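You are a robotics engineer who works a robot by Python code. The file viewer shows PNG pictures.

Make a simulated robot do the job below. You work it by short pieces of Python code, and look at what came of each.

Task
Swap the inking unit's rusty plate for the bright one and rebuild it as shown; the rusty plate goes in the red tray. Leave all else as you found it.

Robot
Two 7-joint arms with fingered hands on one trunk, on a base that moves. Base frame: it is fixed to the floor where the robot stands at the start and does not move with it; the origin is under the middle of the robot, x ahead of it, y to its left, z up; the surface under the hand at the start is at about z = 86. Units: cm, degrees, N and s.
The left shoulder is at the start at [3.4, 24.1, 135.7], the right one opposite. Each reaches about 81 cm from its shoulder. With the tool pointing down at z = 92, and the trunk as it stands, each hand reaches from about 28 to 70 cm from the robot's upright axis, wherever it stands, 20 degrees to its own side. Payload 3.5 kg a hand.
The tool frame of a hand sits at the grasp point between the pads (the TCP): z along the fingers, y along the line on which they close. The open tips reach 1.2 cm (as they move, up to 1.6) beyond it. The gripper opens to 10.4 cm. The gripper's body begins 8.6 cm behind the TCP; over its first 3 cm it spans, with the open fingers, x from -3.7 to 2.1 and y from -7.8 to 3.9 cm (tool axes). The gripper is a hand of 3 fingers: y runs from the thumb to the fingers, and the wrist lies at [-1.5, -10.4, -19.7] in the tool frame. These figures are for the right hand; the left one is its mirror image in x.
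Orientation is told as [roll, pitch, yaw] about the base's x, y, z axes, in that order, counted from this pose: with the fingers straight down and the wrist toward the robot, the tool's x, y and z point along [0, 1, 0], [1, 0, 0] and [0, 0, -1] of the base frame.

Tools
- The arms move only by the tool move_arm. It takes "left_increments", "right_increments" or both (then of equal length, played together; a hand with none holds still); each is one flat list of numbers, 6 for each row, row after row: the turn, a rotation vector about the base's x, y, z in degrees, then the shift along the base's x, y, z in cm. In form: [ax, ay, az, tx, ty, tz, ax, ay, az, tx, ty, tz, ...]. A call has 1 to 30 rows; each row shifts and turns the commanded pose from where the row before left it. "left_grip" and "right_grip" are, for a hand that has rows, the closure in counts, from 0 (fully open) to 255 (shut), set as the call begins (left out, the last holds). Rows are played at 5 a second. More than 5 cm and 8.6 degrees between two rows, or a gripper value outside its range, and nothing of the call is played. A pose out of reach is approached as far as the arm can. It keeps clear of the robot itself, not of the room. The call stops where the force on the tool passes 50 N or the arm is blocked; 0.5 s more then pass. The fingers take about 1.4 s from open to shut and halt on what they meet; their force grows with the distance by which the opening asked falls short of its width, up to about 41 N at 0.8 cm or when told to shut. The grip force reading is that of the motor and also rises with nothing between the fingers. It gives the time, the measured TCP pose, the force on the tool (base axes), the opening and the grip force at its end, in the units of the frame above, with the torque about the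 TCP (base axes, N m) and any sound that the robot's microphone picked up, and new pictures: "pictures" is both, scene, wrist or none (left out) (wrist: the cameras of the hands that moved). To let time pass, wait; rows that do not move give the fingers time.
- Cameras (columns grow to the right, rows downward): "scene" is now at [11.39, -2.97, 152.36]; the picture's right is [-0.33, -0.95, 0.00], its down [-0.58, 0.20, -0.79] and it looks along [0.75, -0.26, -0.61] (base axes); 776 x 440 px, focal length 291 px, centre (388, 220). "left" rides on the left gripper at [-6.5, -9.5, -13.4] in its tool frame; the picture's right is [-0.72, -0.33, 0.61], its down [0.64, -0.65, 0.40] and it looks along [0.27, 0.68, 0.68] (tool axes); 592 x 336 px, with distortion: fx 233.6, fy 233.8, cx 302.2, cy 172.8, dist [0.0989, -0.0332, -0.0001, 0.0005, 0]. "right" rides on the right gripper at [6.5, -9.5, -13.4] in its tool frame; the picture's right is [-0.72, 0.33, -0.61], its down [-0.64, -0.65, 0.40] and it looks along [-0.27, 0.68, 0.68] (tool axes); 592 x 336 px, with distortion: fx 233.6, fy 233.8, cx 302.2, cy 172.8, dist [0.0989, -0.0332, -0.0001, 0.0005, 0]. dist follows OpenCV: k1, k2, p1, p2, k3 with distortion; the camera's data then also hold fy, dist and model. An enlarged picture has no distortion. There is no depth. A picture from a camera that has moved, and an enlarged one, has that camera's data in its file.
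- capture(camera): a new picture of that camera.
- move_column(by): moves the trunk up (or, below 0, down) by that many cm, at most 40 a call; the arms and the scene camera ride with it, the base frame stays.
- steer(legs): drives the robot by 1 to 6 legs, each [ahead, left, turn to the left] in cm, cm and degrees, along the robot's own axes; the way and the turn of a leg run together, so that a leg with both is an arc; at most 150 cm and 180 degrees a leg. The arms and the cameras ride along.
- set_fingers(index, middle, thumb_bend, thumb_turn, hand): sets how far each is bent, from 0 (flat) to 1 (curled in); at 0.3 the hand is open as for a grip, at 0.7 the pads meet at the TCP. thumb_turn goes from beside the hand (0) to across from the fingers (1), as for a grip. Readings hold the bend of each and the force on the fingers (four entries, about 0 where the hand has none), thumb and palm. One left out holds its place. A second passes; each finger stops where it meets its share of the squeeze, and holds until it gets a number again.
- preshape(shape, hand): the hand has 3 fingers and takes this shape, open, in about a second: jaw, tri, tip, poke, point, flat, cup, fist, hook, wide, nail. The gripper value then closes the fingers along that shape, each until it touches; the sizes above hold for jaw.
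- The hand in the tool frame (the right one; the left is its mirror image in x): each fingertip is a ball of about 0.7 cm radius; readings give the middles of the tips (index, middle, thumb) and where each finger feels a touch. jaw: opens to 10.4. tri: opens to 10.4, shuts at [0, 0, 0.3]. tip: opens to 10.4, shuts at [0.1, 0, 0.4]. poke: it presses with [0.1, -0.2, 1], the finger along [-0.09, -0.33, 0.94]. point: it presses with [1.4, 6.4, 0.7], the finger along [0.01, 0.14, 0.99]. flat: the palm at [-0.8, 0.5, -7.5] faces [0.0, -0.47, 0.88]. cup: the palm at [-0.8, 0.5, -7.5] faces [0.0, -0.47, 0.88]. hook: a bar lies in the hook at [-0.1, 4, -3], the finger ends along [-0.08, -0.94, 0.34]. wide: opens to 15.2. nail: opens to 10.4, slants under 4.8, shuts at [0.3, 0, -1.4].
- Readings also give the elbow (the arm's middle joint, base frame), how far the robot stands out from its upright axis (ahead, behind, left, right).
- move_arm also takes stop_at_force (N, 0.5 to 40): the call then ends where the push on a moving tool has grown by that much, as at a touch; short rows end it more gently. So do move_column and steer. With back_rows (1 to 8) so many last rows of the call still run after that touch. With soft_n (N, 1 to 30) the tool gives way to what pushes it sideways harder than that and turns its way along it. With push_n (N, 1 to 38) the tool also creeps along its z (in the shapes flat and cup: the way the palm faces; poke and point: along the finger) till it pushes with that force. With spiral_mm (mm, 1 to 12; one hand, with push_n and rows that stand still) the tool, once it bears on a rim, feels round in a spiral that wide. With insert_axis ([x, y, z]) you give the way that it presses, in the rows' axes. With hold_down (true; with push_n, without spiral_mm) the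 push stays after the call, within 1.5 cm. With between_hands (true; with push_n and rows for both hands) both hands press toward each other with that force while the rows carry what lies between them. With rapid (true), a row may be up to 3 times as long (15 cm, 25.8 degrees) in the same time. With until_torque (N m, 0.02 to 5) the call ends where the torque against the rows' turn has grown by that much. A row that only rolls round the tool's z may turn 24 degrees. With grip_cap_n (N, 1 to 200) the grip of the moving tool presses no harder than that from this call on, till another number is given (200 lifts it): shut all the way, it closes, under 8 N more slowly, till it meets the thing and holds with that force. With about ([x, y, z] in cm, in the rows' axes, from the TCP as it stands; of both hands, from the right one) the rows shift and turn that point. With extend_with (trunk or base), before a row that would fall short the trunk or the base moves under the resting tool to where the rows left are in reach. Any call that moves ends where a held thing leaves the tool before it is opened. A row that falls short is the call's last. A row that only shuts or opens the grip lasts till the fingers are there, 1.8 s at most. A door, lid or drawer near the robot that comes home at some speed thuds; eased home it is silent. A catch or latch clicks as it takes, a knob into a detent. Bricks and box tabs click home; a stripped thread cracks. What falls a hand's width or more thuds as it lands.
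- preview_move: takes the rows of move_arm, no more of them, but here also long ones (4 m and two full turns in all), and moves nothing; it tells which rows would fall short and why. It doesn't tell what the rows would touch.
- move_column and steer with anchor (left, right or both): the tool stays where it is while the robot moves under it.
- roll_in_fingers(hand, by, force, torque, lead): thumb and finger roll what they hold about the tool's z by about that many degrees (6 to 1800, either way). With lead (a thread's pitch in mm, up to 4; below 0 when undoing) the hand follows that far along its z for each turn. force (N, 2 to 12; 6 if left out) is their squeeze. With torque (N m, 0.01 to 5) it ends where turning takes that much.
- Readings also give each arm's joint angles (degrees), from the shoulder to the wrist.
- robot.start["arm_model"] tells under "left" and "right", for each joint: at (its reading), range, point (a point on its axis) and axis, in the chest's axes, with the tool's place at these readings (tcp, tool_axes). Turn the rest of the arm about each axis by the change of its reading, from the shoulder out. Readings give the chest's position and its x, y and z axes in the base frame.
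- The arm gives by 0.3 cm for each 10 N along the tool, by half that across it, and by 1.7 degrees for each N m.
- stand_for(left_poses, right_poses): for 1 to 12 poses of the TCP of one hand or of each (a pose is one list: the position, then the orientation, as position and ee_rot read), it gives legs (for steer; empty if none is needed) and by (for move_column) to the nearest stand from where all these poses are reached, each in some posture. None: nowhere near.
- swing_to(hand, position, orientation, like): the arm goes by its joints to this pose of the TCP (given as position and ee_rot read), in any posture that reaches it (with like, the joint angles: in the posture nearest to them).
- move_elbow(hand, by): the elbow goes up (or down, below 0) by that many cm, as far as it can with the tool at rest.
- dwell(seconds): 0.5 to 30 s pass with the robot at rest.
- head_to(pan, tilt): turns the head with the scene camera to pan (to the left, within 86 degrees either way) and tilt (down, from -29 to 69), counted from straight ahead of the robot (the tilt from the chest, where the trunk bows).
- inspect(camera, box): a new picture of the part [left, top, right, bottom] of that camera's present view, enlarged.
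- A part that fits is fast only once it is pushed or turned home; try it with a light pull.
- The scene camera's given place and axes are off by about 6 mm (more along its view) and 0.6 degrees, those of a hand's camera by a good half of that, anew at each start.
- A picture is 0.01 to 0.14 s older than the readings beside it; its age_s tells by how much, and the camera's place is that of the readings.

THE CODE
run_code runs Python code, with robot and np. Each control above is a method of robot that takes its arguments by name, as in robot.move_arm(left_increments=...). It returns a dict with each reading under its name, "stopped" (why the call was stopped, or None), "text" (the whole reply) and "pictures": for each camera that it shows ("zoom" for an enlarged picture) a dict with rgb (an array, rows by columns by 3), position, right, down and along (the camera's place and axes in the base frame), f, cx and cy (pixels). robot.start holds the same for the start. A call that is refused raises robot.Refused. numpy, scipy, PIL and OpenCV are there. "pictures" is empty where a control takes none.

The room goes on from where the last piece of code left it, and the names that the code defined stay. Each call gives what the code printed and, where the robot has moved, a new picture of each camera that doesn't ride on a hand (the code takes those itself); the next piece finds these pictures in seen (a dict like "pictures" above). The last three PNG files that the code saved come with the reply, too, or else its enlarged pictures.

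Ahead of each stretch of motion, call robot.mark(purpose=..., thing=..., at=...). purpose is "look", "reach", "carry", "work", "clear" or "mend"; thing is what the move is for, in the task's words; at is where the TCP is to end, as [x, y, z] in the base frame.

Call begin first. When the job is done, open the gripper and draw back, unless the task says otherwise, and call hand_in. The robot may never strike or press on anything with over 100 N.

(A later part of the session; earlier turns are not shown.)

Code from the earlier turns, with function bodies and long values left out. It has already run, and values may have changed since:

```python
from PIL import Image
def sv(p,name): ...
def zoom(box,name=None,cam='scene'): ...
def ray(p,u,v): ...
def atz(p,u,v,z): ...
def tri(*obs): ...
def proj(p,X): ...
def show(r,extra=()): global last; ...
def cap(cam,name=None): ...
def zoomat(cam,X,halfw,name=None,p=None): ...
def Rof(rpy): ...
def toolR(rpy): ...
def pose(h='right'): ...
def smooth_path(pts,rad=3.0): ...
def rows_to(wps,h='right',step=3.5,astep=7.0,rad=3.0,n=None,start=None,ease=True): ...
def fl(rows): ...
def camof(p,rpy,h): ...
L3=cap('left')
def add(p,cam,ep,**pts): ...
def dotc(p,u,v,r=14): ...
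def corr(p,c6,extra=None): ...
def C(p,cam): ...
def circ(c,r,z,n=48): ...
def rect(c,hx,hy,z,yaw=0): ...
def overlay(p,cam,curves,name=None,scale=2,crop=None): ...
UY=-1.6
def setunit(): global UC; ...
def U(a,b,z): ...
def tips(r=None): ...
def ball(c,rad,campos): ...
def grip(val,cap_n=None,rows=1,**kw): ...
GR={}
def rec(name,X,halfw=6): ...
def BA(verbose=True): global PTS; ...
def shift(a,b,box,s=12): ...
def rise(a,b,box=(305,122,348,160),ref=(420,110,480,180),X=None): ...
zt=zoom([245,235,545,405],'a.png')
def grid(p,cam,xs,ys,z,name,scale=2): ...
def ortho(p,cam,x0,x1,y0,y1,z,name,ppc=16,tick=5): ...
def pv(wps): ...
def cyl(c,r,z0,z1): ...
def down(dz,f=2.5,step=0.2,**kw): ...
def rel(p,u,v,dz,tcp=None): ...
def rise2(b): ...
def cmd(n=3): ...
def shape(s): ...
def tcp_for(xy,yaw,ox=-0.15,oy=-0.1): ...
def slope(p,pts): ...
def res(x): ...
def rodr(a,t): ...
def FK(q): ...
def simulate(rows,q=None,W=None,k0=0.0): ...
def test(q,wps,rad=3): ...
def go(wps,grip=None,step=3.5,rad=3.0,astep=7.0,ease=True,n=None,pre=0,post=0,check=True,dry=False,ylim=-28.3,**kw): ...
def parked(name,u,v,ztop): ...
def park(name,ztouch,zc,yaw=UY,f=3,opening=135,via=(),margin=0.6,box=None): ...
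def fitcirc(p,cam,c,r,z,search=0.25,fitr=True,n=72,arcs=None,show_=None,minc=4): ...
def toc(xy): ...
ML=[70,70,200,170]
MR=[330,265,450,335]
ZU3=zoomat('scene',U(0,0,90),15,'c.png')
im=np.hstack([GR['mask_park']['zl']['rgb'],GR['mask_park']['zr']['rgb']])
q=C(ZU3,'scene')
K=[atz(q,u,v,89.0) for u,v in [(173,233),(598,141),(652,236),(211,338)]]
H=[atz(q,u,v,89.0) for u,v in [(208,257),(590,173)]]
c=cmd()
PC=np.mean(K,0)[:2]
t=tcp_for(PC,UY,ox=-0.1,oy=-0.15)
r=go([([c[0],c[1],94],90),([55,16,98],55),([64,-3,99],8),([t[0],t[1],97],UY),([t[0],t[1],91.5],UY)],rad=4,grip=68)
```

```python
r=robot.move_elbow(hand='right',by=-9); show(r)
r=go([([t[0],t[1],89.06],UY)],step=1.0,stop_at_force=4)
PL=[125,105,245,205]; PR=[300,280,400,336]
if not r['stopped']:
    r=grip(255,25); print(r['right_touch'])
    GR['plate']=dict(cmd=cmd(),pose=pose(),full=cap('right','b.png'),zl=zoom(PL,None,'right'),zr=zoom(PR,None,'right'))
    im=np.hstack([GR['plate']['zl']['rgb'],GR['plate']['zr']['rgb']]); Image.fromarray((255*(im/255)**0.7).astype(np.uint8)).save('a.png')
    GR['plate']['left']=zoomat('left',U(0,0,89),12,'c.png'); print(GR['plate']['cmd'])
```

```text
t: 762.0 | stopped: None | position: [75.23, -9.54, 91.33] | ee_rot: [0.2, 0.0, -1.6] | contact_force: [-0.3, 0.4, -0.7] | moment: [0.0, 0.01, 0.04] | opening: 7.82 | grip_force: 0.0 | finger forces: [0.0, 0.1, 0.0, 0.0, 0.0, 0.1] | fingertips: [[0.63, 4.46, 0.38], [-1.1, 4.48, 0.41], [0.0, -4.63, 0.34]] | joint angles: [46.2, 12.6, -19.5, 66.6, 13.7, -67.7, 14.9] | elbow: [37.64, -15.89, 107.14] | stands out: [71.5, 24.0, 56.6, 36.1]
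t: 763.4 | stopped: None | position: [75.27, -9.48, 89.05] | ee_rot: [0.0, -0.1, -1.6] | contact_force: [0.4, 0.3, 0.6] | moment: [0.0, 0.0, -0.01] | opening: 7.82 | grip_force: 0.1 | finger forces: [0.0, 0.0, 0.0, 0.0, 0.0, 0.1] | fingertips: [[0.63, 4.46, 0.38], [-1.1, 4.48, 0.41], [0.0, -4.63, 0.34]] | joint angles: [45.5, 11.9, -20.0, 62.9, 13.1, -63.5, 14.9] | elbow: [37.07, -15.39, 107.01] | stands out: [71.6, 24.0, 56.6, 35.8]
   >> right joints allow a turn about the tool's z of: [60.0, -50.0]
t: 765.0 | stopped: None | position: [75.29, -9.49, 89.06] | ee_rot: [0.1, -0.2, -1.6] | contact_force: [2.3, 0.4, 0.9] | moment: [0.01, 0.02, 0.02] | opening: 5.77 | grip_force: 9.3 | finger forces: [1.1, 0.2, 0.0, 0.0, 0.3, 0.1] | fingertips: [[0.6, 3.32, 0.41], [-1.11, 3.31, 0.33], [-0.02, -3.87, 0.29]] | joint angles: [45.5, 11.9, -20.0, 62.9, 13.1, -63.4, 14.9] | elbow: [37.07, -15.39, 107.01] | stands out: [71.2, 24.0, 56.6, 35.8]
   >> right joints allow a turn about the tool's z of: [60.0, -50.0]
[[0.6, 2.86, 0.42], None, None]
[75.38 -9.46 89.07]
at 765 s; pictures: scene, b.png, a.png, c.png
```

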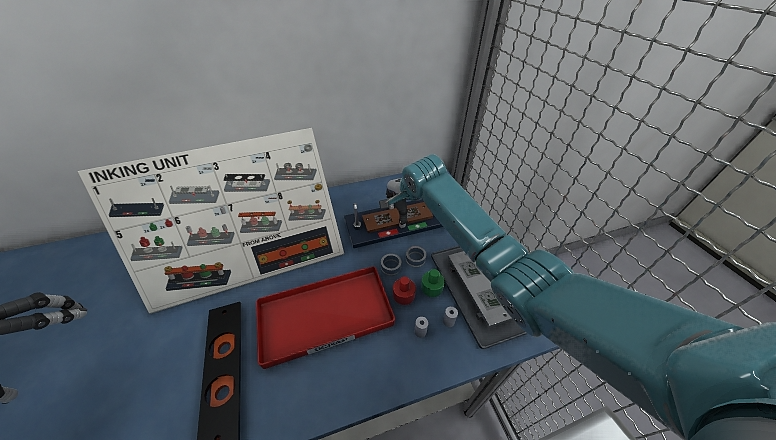

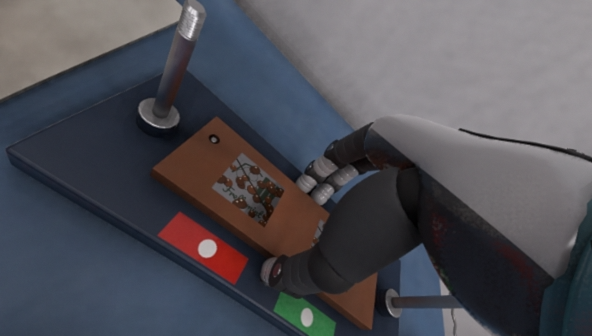

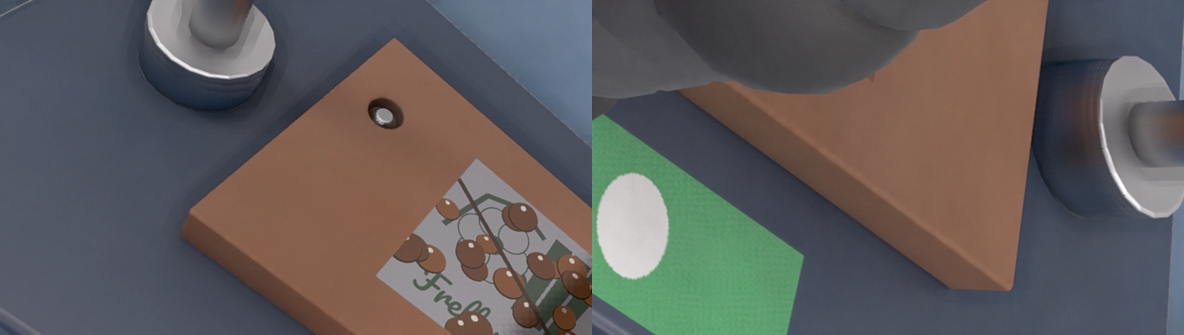

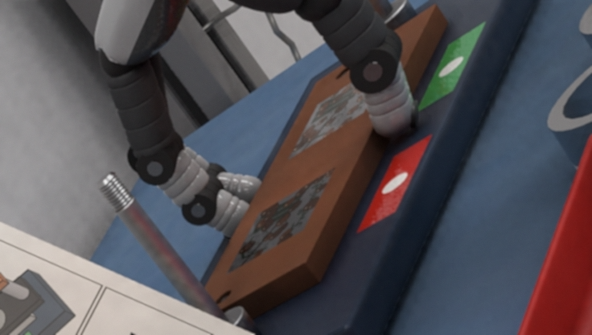

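```python
r=grip(255,25,rows=3); print(r['right_touch'])
ff=r['right_finger forces']
if ff[4]>15:
    GR['plate'].update(cmd=cmd(),pose=pose(),full=cap('right'),zl=zoom(PL,None,'right'),zr=zoom(PR,None,'right'))
    robot.mark(purpose='carry',thing='rusty plate',at=[55,14,87.8])
    r=robot.move_arm(right_increments=[0,0,0,0,0,0.25]*4+[0,0,0,0,0,0.5]*3,stop_at_force=18); show(r)
    GR['plate'].update(cmd2=cmd(),pose2=pose(),full2=cap('right','b.png'),zl2=zoom(PL,None,'right'),zr2=zoom(PR,None,'right'))
    im=np.hstack([GR['plate']['zl2']['rgb'],GR['plate']['zr2']['rgb']]); Image.fromarray((255*(im/255)**0.7).astype(np.uint8)).save('a.png')
    zoomat('left',U(0,0,89),12,'c.png')
```

```text
t: 765.8 | stopped: None | position: [75.26, -9.51, 89.01] | ee_rot: [0.0, 0.0, -1.6] | contact_force: [0.7, -0.7, -0.2] | moment: [-0.02, 0.03, -0.04] | opening: 4.83 | grip_force: 24.5 | finger forces: [16.4, 8.3, 0.0, 0.0, 24.6, 0.0] | fingertips: [[0.54, 3.23, 0.38], [-1.11, 3.19, 0.39], [0.0, -3.53, 0.28]] | joint angles: [45.5, 11.9, -20.0, 62.9, 13.1, -63.5, 14.9] | elbow: [37.07, -15.39, 107.01] | stands out: [71.0, 24.0, 56.5, 35.8]
   >> right joints allow a turn about the tool's z of: [60.0, -50.0]
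[[0.55, 2.81, 0.37], [-1.16, 2.77, 0.41], [0.0, -3.06, 0.28]]
t: 767.6 | stopped: stopped in row 7 (right hand): the held thing left the tool; the commanded pose is now the measured one | position: [75.38, -9.52, 90.89] | ee_rot: [0.0, -0.3, -1.6] | contact_force: [-0.1, -0.7, -0.3] | moment: [0.01, 0.0, -0.01] | opening: 1.39 | grip_force: 25.3 | finger forces: [0.0, 0.0, 0.0, 0.1, 0.1, 0.1] | fingertips: [[0.62, 0.78, 0.06], [-0.92, 0.79, -0.04], [0.11, -0.01, -0.3]] | joint angles: [46.0, 12.4, -19.7, 65.8, 13.3, -66.4, 15.1] | elbow: [37.64, -15.63, 107.11] | stands out: [69.5, 24.0, 56.6, 36.0]
   >> right joints allow a turn about the tool's z of: [70.0, -50.0]
   >> stopped in row 7 (right hand): the held thing left the tool; the commanded pose is now the measured one
at 768 s; pictures: scene, b.png, a.png, c.png
```

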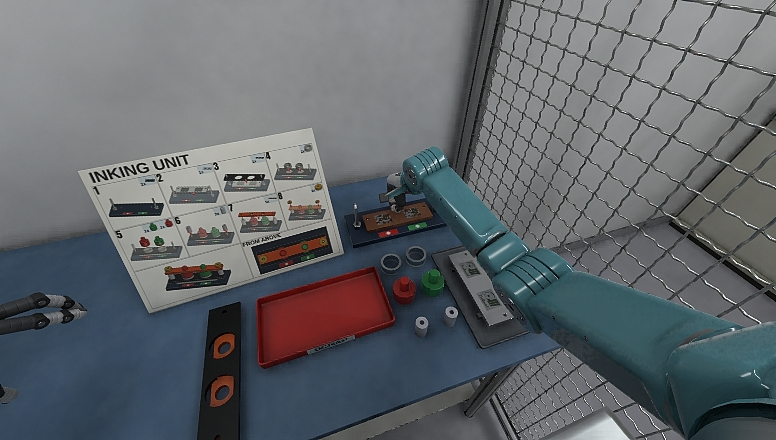

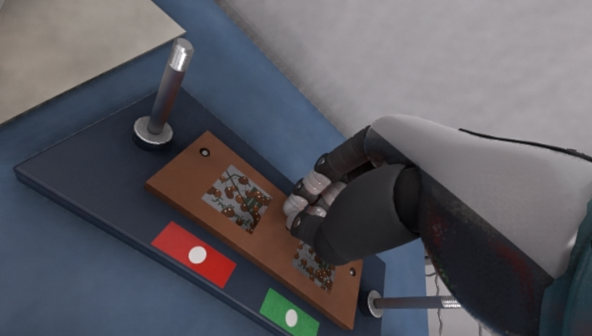

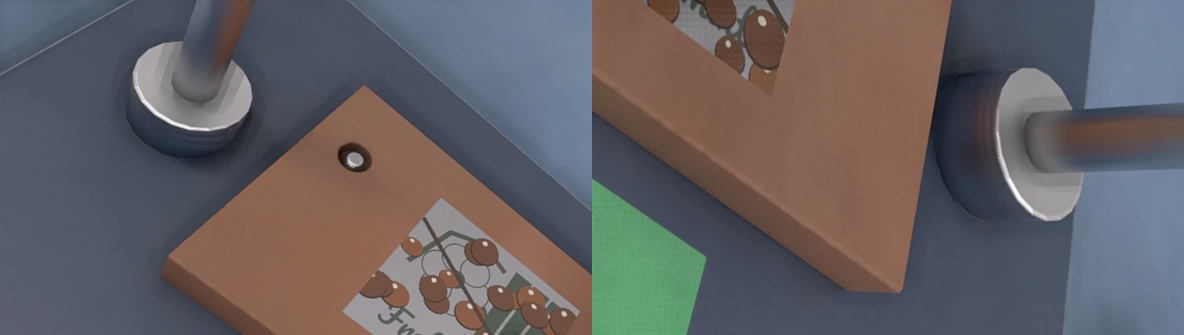

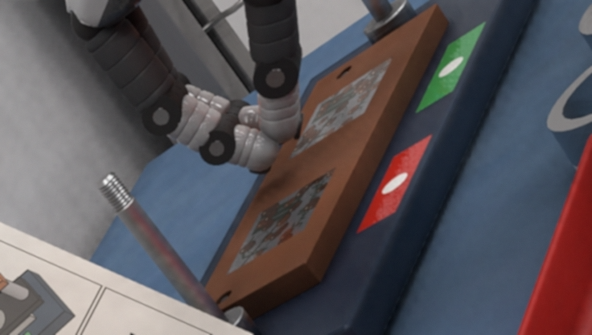

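```python
Rq=cap('right'); zpl=zoom([185,138,225,166],None,'right'); zpr=zoom([330,255,380,287],None,'right')
SEAT=dict(cmd=cmd(),pose=pose(),full=Rq,zl=zpl,zr=zpr,z=zoom([130,110,390,336],'b.png','right'))
Image.fromarray(np.hstack([zpl['rgb'],zpr['rgb']])).save('a.png')
zs=zoomat('left',U(-1,0,88.5),6,'c.png'); print(SEAT['cmd'],SEAT['pose'])
```

```text
[75.2  -9.48 90.54] (array([75.38, -9.52, 90.89]), array([ 0. , -0.3, -1.6]))
at 768 s; pictures: scene, b.png, a.png, c.png
```

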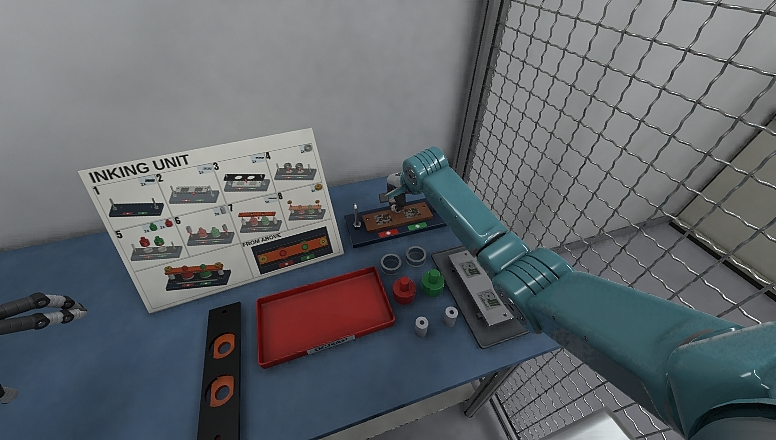

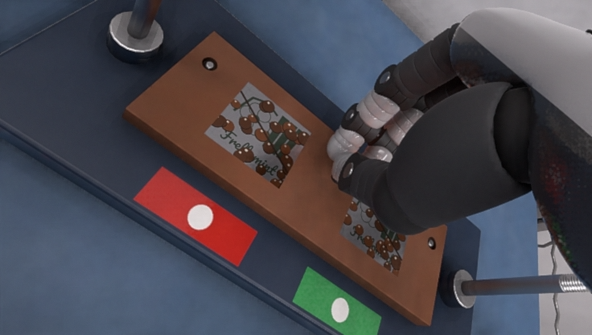

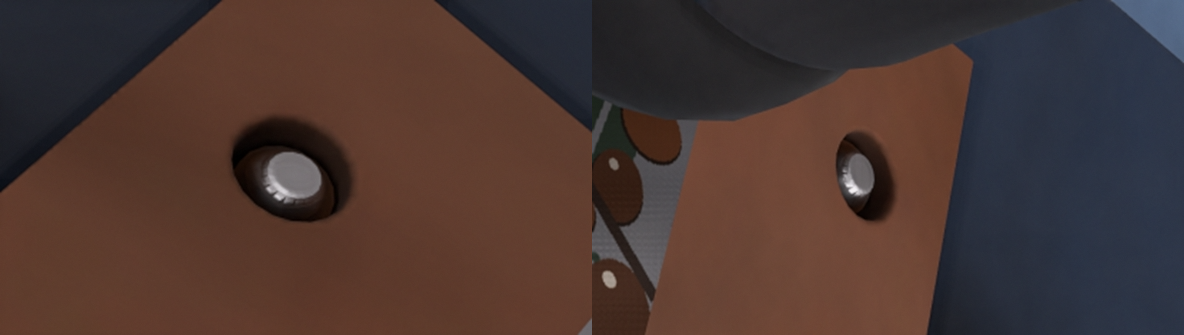

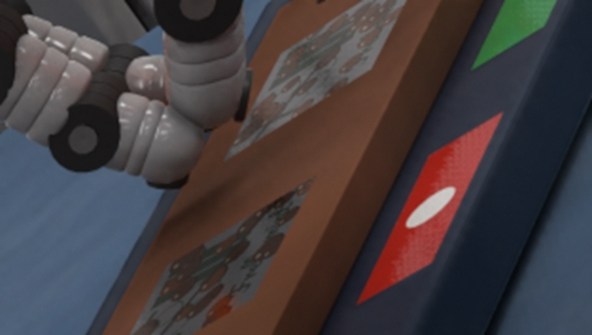

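```python
robot.mark(purpose='mend',thing='rusty plate',at=[75.3,-9.48,88.85])
r=grip(68)
r=go([([75.3,-9.46,89.3],UY)],step=1.0,stop_at_force=4)
r=down(0.8,3,0.1); print(cmd())
zoomat('left',U(-1,0,88.5),6,'c.png');
```

```text
t: 769.3 | stopped: None | position: [75.37, -9.51, 90.86] | ee_rot: [0.0, -0.3, -1.6] | contact_force: [0.7, 0.0, 0.5] | moment: [-0.03, 0.0, -0.01] | opening: 7.31 | grip_force: 0.1 | finger forces: [0.0, 0.1, 0.1, 0.1, 0.0, 0.0] | fingertips: [[0.62, 4.5, 0.36], [-1.03, 4.52, 0.41], [0.03, -4.58, 0.32]] | joint angles: [45.9, 12.4, -19.7, 65.8, 13.3, -66.4, 15.1] | elbow: [37.64, -15.63, 107.11] | stands out: [71.6, 24.0, 56.6, 36.0]
   >> right joints allow a turn about the tool's z of: [70.0, -50.0]
t: 770.5 | stopped: None | position: [75.26, -9.44, 89.26] | ee_rot: [0.1, -0.3, -1.5] | contact_force: [0.9, -0.1, -0.3] | moment: [0.0, 0.01, -0.01] | opening: 7.31 | grip_force: 0.1 | finger forces: [0.0, 0.1, 0.0, 0.1, 0.1, 0.1] | fingertips: [[0.62, 4.5, 0.36], [-1.03, 4.52, 0.41], [0.03, -4.58, 0.32]] | joint angles: [45.3, 11.9, -19.9, 63.6, 12.9, -63.7, 15.0] | elbow: [37.05, -15.61, 106.87] | stands out: [71.6, 24.0, 56.6, 35.8]
   >> right joints allow a turn about the tool's z of: [60.0, -50.0]
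t: 772.5 | stopped: stopped in row 7 (right hand): the force on the tool changed by as much as was asked; the commanded pose now lies on the row's line, as far along as the tool got | position: [75.33, -9.39, 89.01] | ee_rot: [0.3, -0.3, -1.6] | contact_force: [0.0, 0.4, 1.1] | moment: [-0.01, -0.03, -0.01] | opening: 7.36 | grip_force: 0.0 | finger forces: [0.0, 1.1, 0.0, 0.0, 0.0, 0.0] | fingertips: [[0.62, 4.5, 0.36], [-1.03, 4.52, 0.41], [0.03, -4.58, 0.32]] | joint angles: [45.3, 11.8, -19.9, 62.8, 12.9, -63.1, 14.9] | elbow: [37.4, -15.21, 106.88] | stands out: [71.6, 24.0, 56.6, 35.7]
   >> right joints allow a turn about the tool's z of: [60.0, -50.0]
   >> stopped in row 7 (right hand): the force on the tool changed by as much as was asked; the commanded pose now lies on the row's line, as far along as the tool got
[75.28 -9.46 88.91]
at 772 s; pictures: scene, c.png
```

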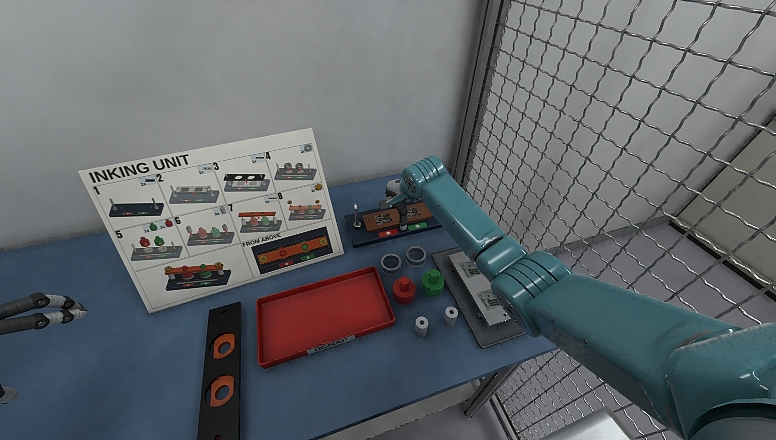

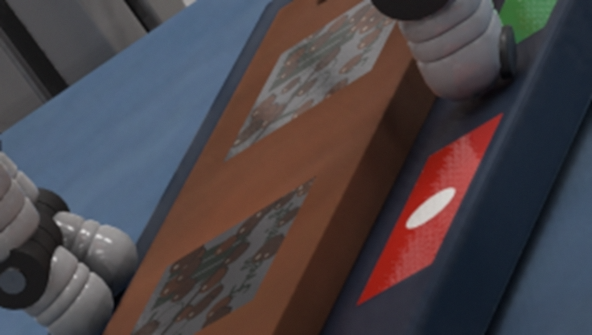

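```python
r=go([([75.3,-9.46,88.86],[0,-1.2,UY])],n=1,check=False)
r=grip(255,30,rows=10); print(r['right_touch'],r['right_mean force'])
GR['plate'].update(cmd=cmd(),pose=pose(),full=cap('right'),zl=zoom(PL,None,'right'),zr=zoom(PR,None,'right'))
LP=[round(x) for x in (lambda uv:[uv[0]-28,uv[1]-16,uv[0]+28,uv[1]+16])(proj(L3,U(0,0,88.7)))]
a=zoom(LP,None,'left')
r=robot.move_arm(right_increments=[0,0,0,0,0,0.15]*4+[0]*18,stop_at_force=16); show(r,['right_mean force','right_touch'])
b=zoom(LP,None,'left'); Image.fromarray(np.hstack([a['rgb'],b['rgb']])).save('c.png')
zl2=zoom(PL,None,'right'); Image.fromarray(np.hstack([GR['plate']['zl']['rgb'],zl2['rgb']])).save('a.png')
```

```text
t: 773.0 | stopped: None | position: [75.35, -9.37, 89.02] | ee_rot: [0.0, -0.9, -1.7] | contact_force: [-1.1, -1.0, 2.6] | moment: [-0.01, -0.07, 0.0] | opening: 7.41 | grip_force: 0.1 | finger forces: [0.0, 2.2, 0.0, 0.0, 0.7, 0.0] | fingertips: [[0.62, 4.5, 0.36], [-1.03, 4.52, 0.41], [0.03, -4.58, 0.32]] | joint angles: [44.8, 11.8, -19.9, 63.5, 12.5, -62.5, 15.2] | elbow: [36.91, -15.25, 106.53] | stands out: [71.5, 24.0, 56.6, 35.7]
   >> right joints allow a turn about the tool's z of: [60.0, -50.0]
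t: 775.1 | stopped: None | position: [75.28, -9.45, 89.09] | ee_rot: [-0.1, -0.8, -1.6] | contact_force: [-0.5, -0.2, 3.3] | moment: [0.05, 0.19, -0.03] | opening: 4.62 | grip_force: 30.2 | finger forces: [18.6, 10.3, 0.1, 0.1, 32.8, 0.0] | fingertips: [[0.55, 3.09, 0.43], [-1.1, 3.25, 0.36], [0.04, -3.44, 0.29]] | joint angles: [44.9, 11.9, -20.0, 63.6, 12.4, -62.9, 15.3] | elbow: [37.13, -15.19, 106.44] | stands out: [70.9, 24.0, 56.6, 35.7]
   >> right joints allow a turn about the tool's z of: [60.0, -50.0]
[[0.57, 2.74, 0.43], [-1.06, 2.75, 0.39], [-0.04, -3.04, 0.38]] [-0.55, 0.28, 3.35]
t: 776.7 | stopped: None | position: [75.37, -9.45, 89.19] | ee_rot: [-0.1, -1.0, -1.6] | contact_force: [-0.6, 0.3, -7.9] | moment: [0.02, 0.02, -0.03] | opening: 4.54 | grip_force: 30.3 | finger forces: [18.3, 9.4, 0.1, 0.1, 28.5, 0.0] | fingertips: [[0.55, 3.09, 0.43], [-1.1, 3.25, 0.36], [0.04, -3.44, 0.29]] | joint angles: [44.8, 12.0, -19.9, 64.1, 12.4, -63.1, 15.3] | elbow: [36.9, -15.66, 106.54] | stands out: [71.0, 24.0, 56.5, 35.8] | mean force: [-0.25, 0.67, -7.0] | touch: [[0.67, 2.75, 0.38], [-1.1, 2.69, 0.4], [-0.03, -2.92, 0.29]]
   >> right joints allow a turn about the tool's z of: [60.0, -50.0]
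at 777 s; pictures: scene, c.png, a.png
```

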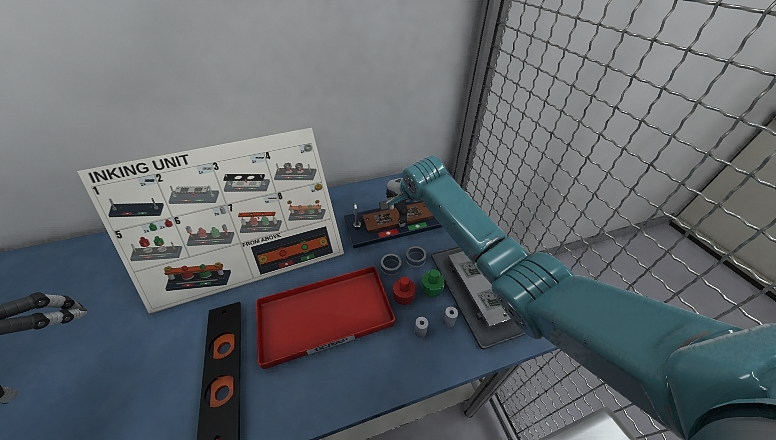

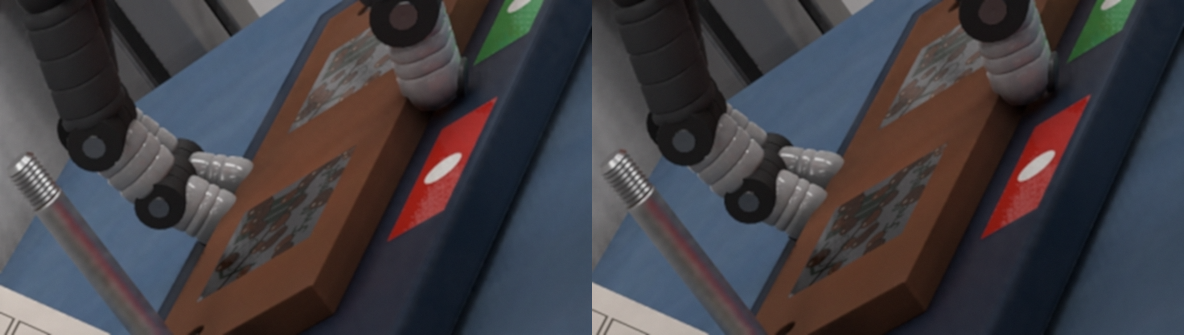

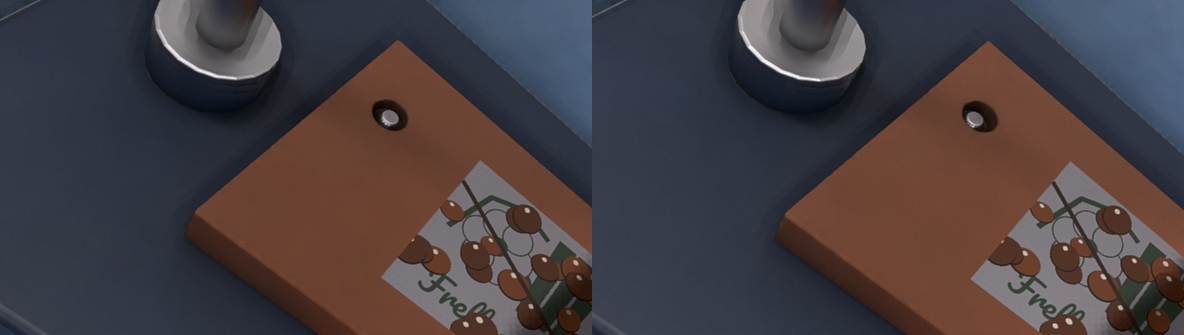

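```python
robot.mark(purpose='carry',thing='rusty plate',at=[55,14,87.8])
r=robot.move_arm(right_increments=[0,0,0,0,0,0.2]*3+[0]*12,stop_at_force=10); show(r,['right_mean force','right_touch'])
b=zoom(LP,None,'left'); Image.fromarray(np.hstack([a['rgb'],b['rgb']])).save('c.png')
zl3=zoom(PL,None,'right'); zr3=zoom(PR,None,'right'); Image.fromarray(np.vstack([np.hstack([GR['plate']['zl']['rgb'],zl3['rgb']]),np.hstack([GR['plate']['zr']['rgb'],zr3['rgb']])])).save('a.png')
print(shift(GR['plate']['zl'],zl3,(420,200,540,300),25))
```

```text
t: 777.9 | stopped: None | position: [75.35, -9.31, 90.12] | ee_rot: [-0.2, -1.1, -1.6] | contact_force: [0.4, 0.3, -8.3] | moment: [0.07, 0.0, 0.03] | opening: 4.54 | grip_force: 29.9 | finger forces: [18.5, 9.8, 0.1, 0.0, 28.3, 0.0] | fingertips: [[0.55, 3.09, 0.43], [-1.1, 3.25, 0.36], [0.04, -3.44, 0.29]] | joint angles: [45.1, 12.2, -19.8, 65.6, 12.5, -64.7, 15.4] | elbow: [36.9, -15.43, 106.61] | stands out: [71.0, 24.0, 56.5, 35.9] | mean force: [-0.38, -0.32, -7.63] | touch: [[0.62, 2.77, 0.39], [-0.99, 2.69, 0.4], [0.0, -3.06, 0.28]]
   >> right joints allow a turn about the tool's z of: [70.0, -50.0]
(array([-3.58,  3.53]), np.float32(0.95205843))
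at 778 s; pictures: scene, c.png, a.png
```

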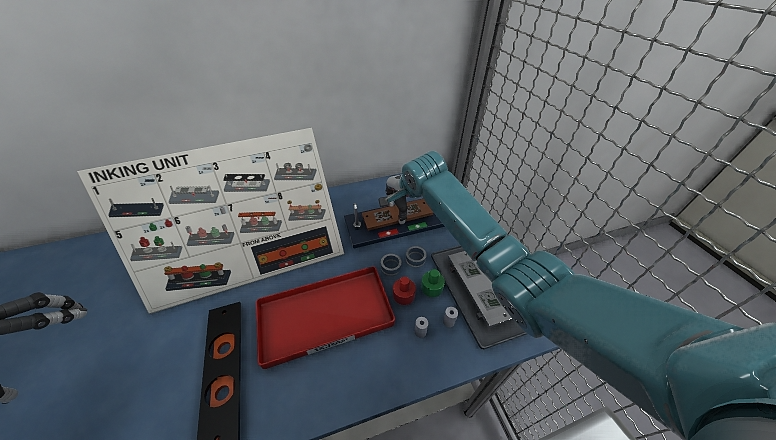

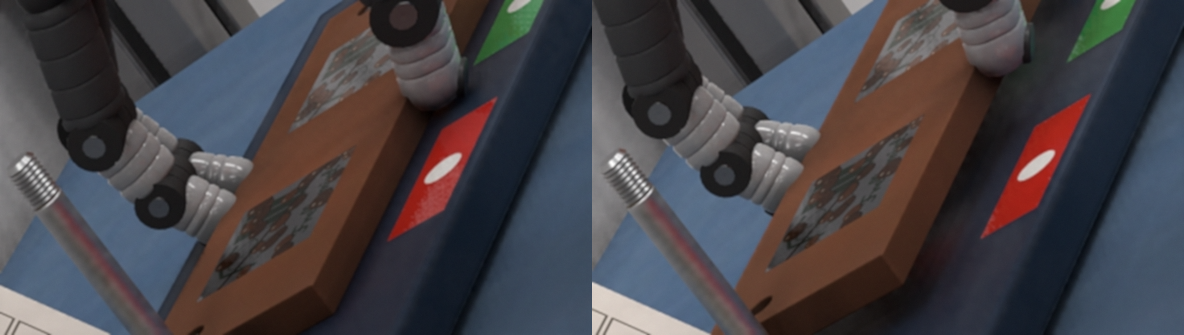

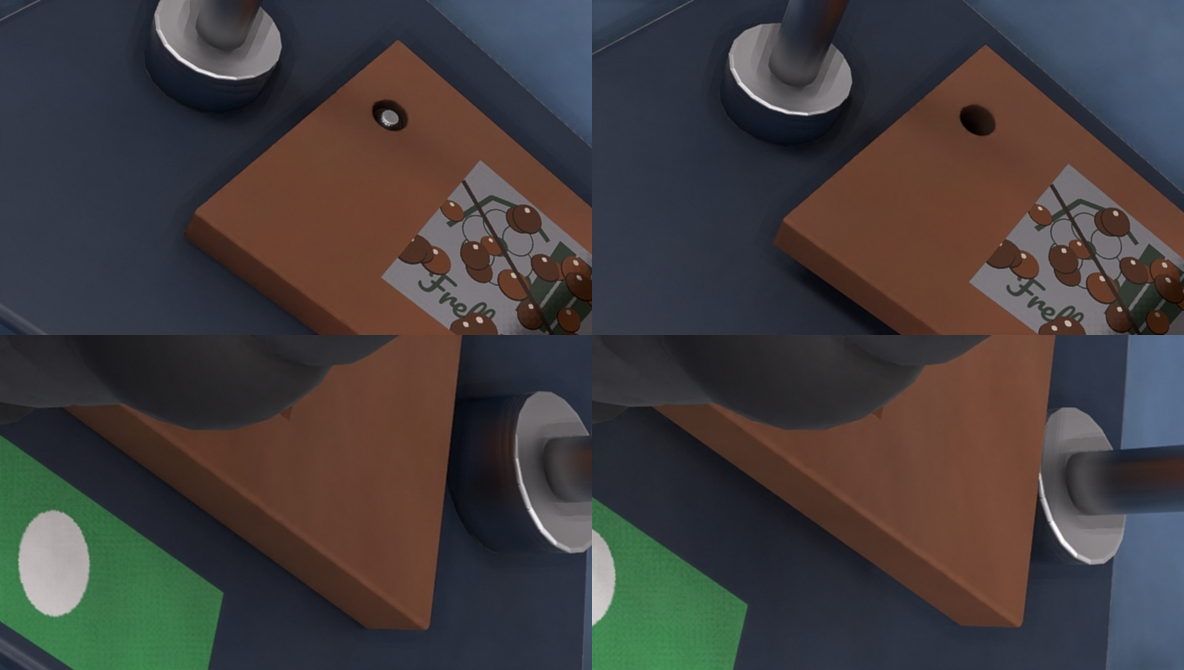

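```python
c=cmd(); print(c); TILT=[0,-1.1,UY]
r=go([([c[0],c[1],91.5],TILT),([67.5,-9.2,91.5],TILT)],step=1.5,rad=1.0)
zl4=zoom(PL,None,'right'); zr4=zoom(PR,None,'right'); print(shift(GR['plate']['zl'],zl4,(420,200,540,300),25),r['right_touch'])
Image.fromarray(np.hstack([zl4['rgb'],zr4['rgb']])).save('a.png')
```

```text
[75.29 -9.41 90.06]
elbow ymin -18.5 zmin 102.7 wrist ymin -10.8 q end [ 31.  17. -18.  93.  12. -77.  20.]
t: 780.0 | stopped: None | position: [67.52, -9.2, 91.47] | ee_rot: [-0.2, -1.1, -1.6] | contact_force: [0.0, -0.5, -8.1] | moment: [0.01, -0.02, -0.05] | opening: 4.54 | grip_force: 30.1 | finger forces: [18.5, 9.7, 0.0, 0.0, 28.2, 0.1] | fingertips: [[0.55, 3.09, 0.43], [-1.1, 3.25, 0.36], [0.04, -3.44, 0.29]] | joint angles: [30.9, 17.3, -18.0, 93.3, 11.6, -77.1, 20.1] | elbow: [31.19, -18.15, 102.49] | stands out: [63.2, 24.0, 56.5, 38.8]
   >> right joints allow a turn about the tool's z of: [110.0, -100.0]
(array([-4.37,  4.46]), np.float32(0.9481541)) [[0.58, 2.81, 0.4], [-1.17, 2.87, 0.4], [0.0, -3.07, 0.32]]
at 780 s; pictures: scene, a.png
```

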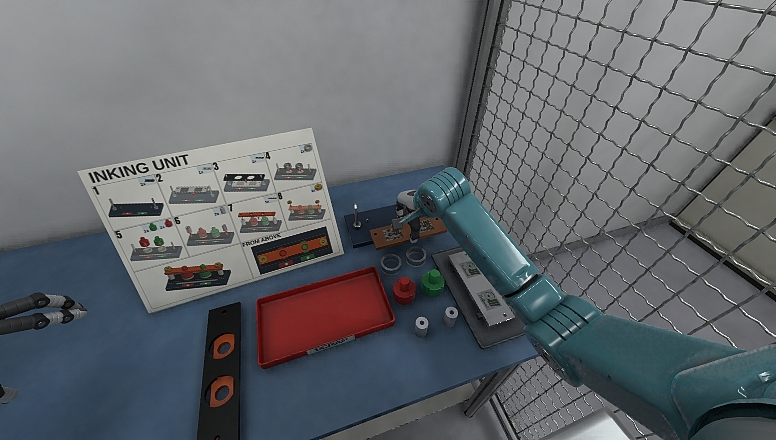

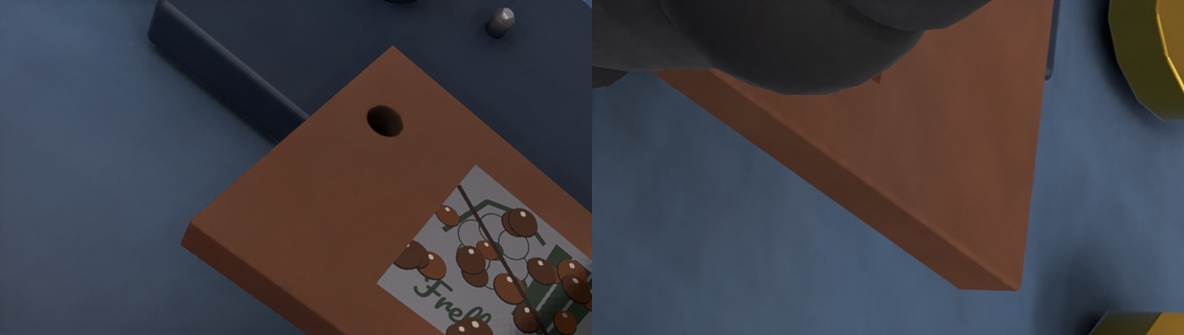

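```python
r=go([([64,-3,91.5],TILT),([61.5,10,91.5],TILT),([55.3,14,91],TILT),([55.3,14,88.4],TILT)],step=2.2,rad=3)
assert not r['stopped']
r=down(1.4,6,0.2)
cap('right','a.png');
```

```text
elbow ymin -18.0 zmin 99.1 wrist ymin -9.6 q end [ 20.  -4. -43. 101. -19. -87.  43.]
t: 783.6 | stopped: stopped in row 16 (right hand): the held thing left the tool; the commanded pose is now the measured one | position: [57.94, 12.45, 91.5] | ee_rot: [0.6, -1.1, -1.6] | contact_force: [-0.8, 0.4, 0.1] | moment: [0.01, -0.03, 0.03] | opening: 0.98 | grip_force: 0.1 | finger forces: [0.0, 0.0, 0.1, 0.0, 0.0, 0.0] | fingertips: [[0.67, 1.4, 0.38], [-1.08, 1.46, 0.39], [0.11, -1.15, 0.3]] | joint angles: [32.6, 4.5, -49.9, 101.3, -5.2, -91.9, 51.4] | elbow: [31.32, -10.61, 101.91] | stands out: [52.3, 24.0, 56.5, 30.9]
   >> right joints allow a turn about the tool's z of: [40.0, -160.0]
   >> stopped in row 16 (right hand): the held thing left the tool; the commanded pose is now the measured one
Traceback (most recent call last):
  File "code87", line 2, in <module>
    assert not r['stopped']
           ^^^^^^^^^^^^^^^^
AssertionError
at 784 s; pictures: scene
```

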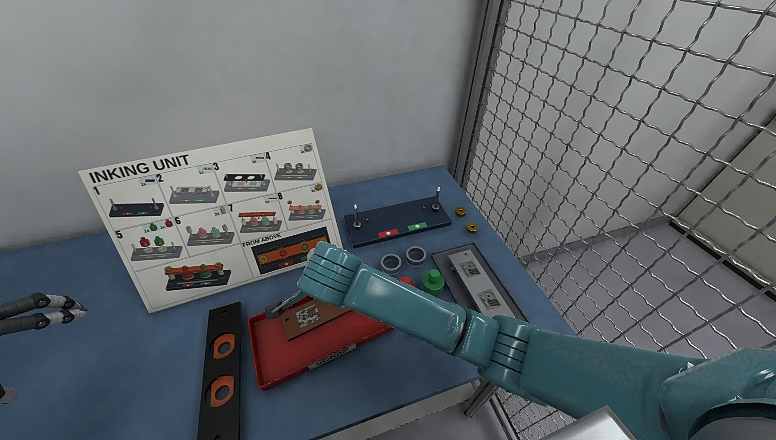

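```python
print(r['text'][-900:])
Rd=cap('right','a.png'); Sd=cap('scene'); zd=zoom([200,240,470,410],'b.png'); Ld=cap('left'); zdl=zoomat('left',[57,12,88],22,'c.png',Ld)
```

```text
on: [57.94, 12.45, 91.5]
right_ee_rot: [0.6, -1.1, -1.6]
right_contact_force: [-0.8, 0.4, 0.1]
right_moment: [0.01, -0.03, 0.03]
right_opening: 0.98
right_grip_force: 0.1
right_shape: jaw
right_bend: [0.65, 0.64, 0.67, 1.0]
right_finger forces: [0.0, 0.0, 0.1, 0.0, 0.0, 0.0]
right_fingertips: [[0.67, 1.4, 0.38], [-1.08, 1.46, 0.39], [0.11, -1.15, 0.3]]
right_joint angles: [32.6, 4.5, -49.9, 101.3, -5.2, -91.9, 51.4]
right_elbow: [31.32, -10.61, 101.91]
right joints allow a turn about the tool's z of: [40.0, -160.0]
trunk travel left (down, up): [-37.1, 38.3]
robot x, y, heading: [10.85, 13.78, -0.4]
stands out: [52.3, 24.0, 56.5, 30.9]
chest position: [13.68, 13.9, 127.55]
chest axes: [[0.9969, 0.0, -0.0781], [0.0, 1.0, 0.0001], [0.0781, -0.0001, 0.9969]]
head pan, tilt: [-19.9, 45.0]
stopped in row 16 (right hand): the held thing left the tool; the commanded pose is now the measured one
at 784 s; pictures: a.png, b.png, c.png
```

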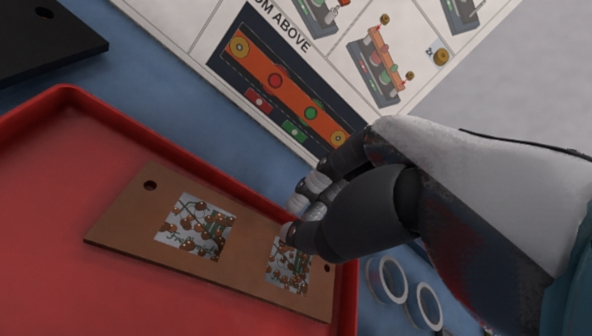

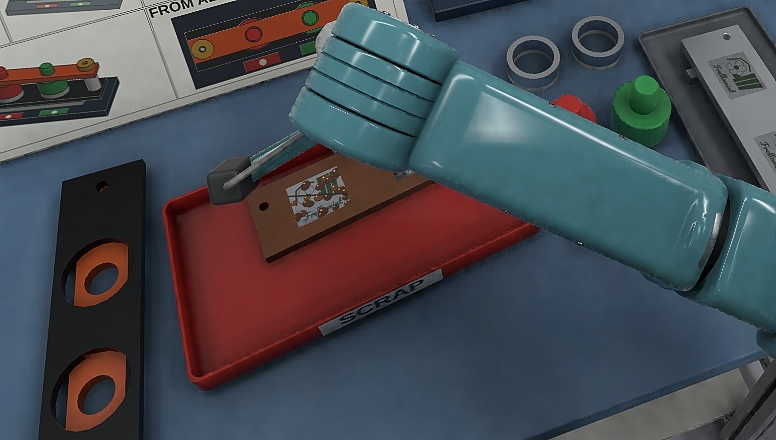

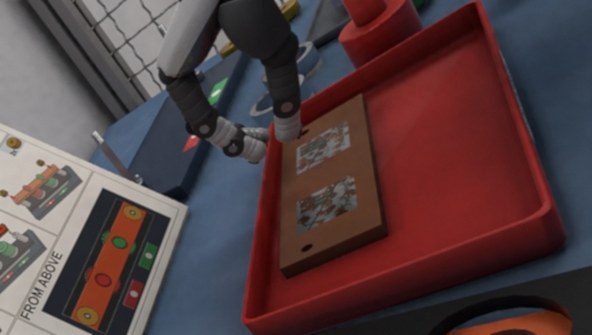

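```python
q=C(zd,'scene'); q0=C(zt,'scene')
now=[atz(q,u,v,88.3) for u,v in [(164,203),(196,384)]]; was=[atz(q0,u,v,88.3) for u,v in [(31,166),(37,337),(387,222),(334,82)]]
print(np.array(now),np.array(was))
ql=C(zdl,'left'); print([atz(ql,u,v,88.3) for u,v in [(244,324),(552,208),(478,1)]])
print('plate',[atz(ql,u,v,87.6) for u,v in [(280,270),(385,226),(363,93)]])
ortho(Sd,'scene',33,80,-30,42,88.0,'a.png');
```

```text
[[58.34 28.48 88.3 ]
 [44.49 26.65 88.3 ]] [[62.32 26.77 88.3 ]
 [48.46 26.79 88.3 ]
 [48.24  1.22 88.3 ]
 [62.04  1.13 88.3 ]]
[array([58.52, 28.  , 88.3 ]), array([44.72, 26.19, 88.3 ]), array([47.68,  0.92, 88.3 ])]
plate [array([57.6 , 22.72, 87.6 ]), array([51.76, 22.02, 87.6 ]), array([54.66,  4.02, 87.6 ])]
at 784 s; pictures: a.png
```

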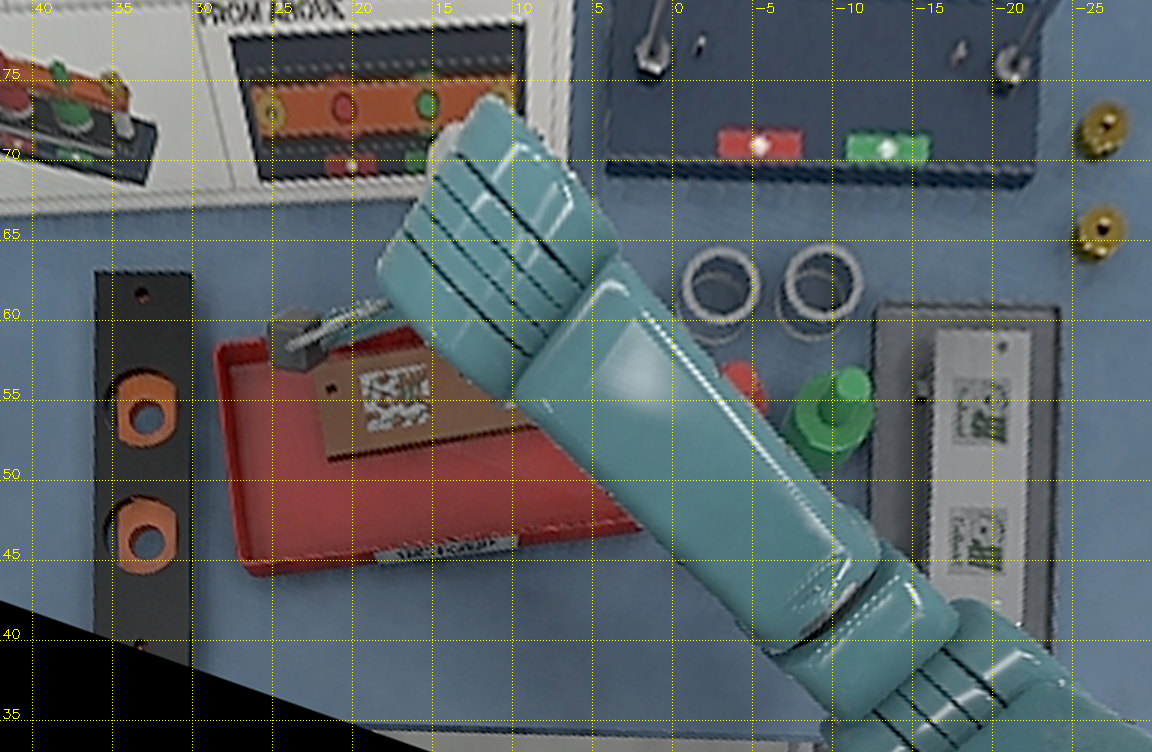

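```python
BC=np.mean([PTS[k] for k in ('c1','c2','c3','c4')],0); print(BC)
BY=-91.55
t=tcp_for(BC,BY,ox=-0.1,oy=-0.2); print(t)
c=cmd(); print(c,pose())
wps=[([c[0],c[1],96.5],[0,0,-5]),([54,-6,98],-50),([t[0],t[1],96],BY),([t[0],t[1],91.3],BY)]
go(wps,rad=4,dry=True,ylim=-40)
rows=rows_to(wps+[([t[0],t[1],88.4],BY),([t[0],t[1],90.8],BY),([58,-18.5,90.8],-75),([63.5,-17,90.8],-30),([67,-10,90.8],UY),([75.3,-9.4,90.8],UY)],start=(c,pose()[1]),step=4.5,astep=8.5,ease=False,rad=1)
s=simulate(rows); print(len(rows)); print(s[::2].round())
print(robot.preview_move(right_increments=fl(rows[:30]))['text'])
```

```text
[ 49.83 -18.72  88.82]
[ 49.92 -18.93]
[57.76 12.4  91.48] (array([57.94, 12.45, 91.5 ]), array([ 0.6, -1.1, -1.6]))
elbow ymin -10.7 zmin 99.2 wrist ymin -8.3 q end [  15.  -15.    7.  113.  -56. -107.   61.]
26
[[  36.    2.  -48.  104.   -5. -102.   51.   33.   -9.  103.   47.   12.  116.]
 [  34.    5.  -44.  112.  -10. -112.   58.   32.  -11.  102.   46.    8.  117.]
 [  22.   -5.  -26.  117.  -33. -114.   45.   27.   -6.  100.   46.    4.  117.]
 [  18.  -11.  -15.  120.  -46. -113.   43.   25.   -4.   99.   46.    0.  117.]
 [  18.  -12.   -6.  120.  -53. -114.   48.   25.   -3.   99.   47.   -3.  117.]
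 [  19.  -14.    4.  118.  -59. -114.   53.   26.   -3.  100.   49.   -7.  116.]
 [  14.  -14.    8.  110.  -54. -104.   65.   23.   -3.   99.   49.   -8.  109.]
 [  21.  -11.    6.  103.  -49. -101.   57.   27.   -5.  100.   53.   -9.  110.]
 [  23.   -7.    5.  101.  -39.  -94.   46.   28.   -7.  100.   53.   -9.  110.]
 [  22.   -3.    4.  101.  -28.  -89.   34.   28.   -9.  100.   53.  -11.  110.]
 [  23.    1.    4.  100.  -15.  -84.   21.   28.  -11.  100.   54.  -13.  110.]
 [  26.    3.    0.   96.   -4.  -81.   10.   29.  -12.  100.   55.  -12.  110.]
 [  35.    3.   -2.   81.    2.  -75.    4.   33.  -12.  103.   60.  -11.  110.]]
every row is in reach
right fingertips at the last pose, as now bent (base frame): [[76.5, -8.8, 90.4], [76.6, -10.5, 90.4], [74.4, -9.3, 90.5]]
at 784 s; pictures: scene
```

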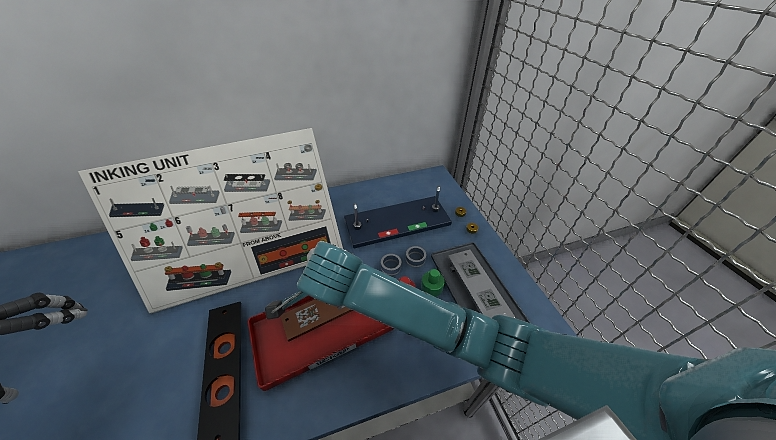

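```python
robot.mark(purpose='reach',thing='bright plate',at=[t[0],t[1],88.5])
r=go(wps,rad=4,grip=68)
Rb1=cap('right','a.png'); Sb=cap('scene'); zoom([200,215,540,410],'b.png'); zbl=zoomat('left',[50,-18.7,89],12,'c.png'); print(cmd())
```

```text
elbow ymin -10.7 zmin 99.2 wrist ymin -8.3 q end [  15.  -15.    7.  113.  -56. -107.   61.]
t: 790.0 | stopped: None | position: [50.14, -18.9, 91.28] | ee_rot: [0.0, 0.0, -91.5] | contact_force: [-0.7, 0.4, -0.5] | moment: [-0.02, 0.03, 0.03] | opening: 7.7 | grip_force: 0.0 | finger forces: [0.0, 0.1, 0.0, 0.0, 0.0, 0.0] | fingertips: [[0.63, 4.53, 0.45], [-1.06, 4.44, 0.42], [0.02, -4.69, 0.29]] | joint angles: [90.6, 46.9, -118.2, 112.9, 63.2, -98.3, 163.9] | elbow: [38.53, -30.48, 124.19] | stands out: [49.0, 24.0, 56.5, 51.6]
   >> right joints allow a turn about the tool's z of: [20.0, -120.0]
Traceback (most recent call last):
  File "code91", line 3, in <module>
    Rb1=cap('right','a.png'); Sb=cap('scene'); zoom([200,215,540,410],'b.png'); zbl=zoomat('left',[50,-18.7,89],12,'c.png'); print(cmd())
                                                                                    ~~~~~~^^^^^^^^^^^^^^^^^^^^^^^^^^^^^^^^^
  File "code13", line 12, in zoomat
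    return zoom([round(b) for b in box],name,cam)
  File "code2", line 2, in zoom
    r=robot.inspect(camera=cam,box=[int(b) for b in box]); p=r['pictures']['zoom']
Refused: -1 is not a number from 0 to 336
at 790 s; pictures: scene, a.png, b.png
```

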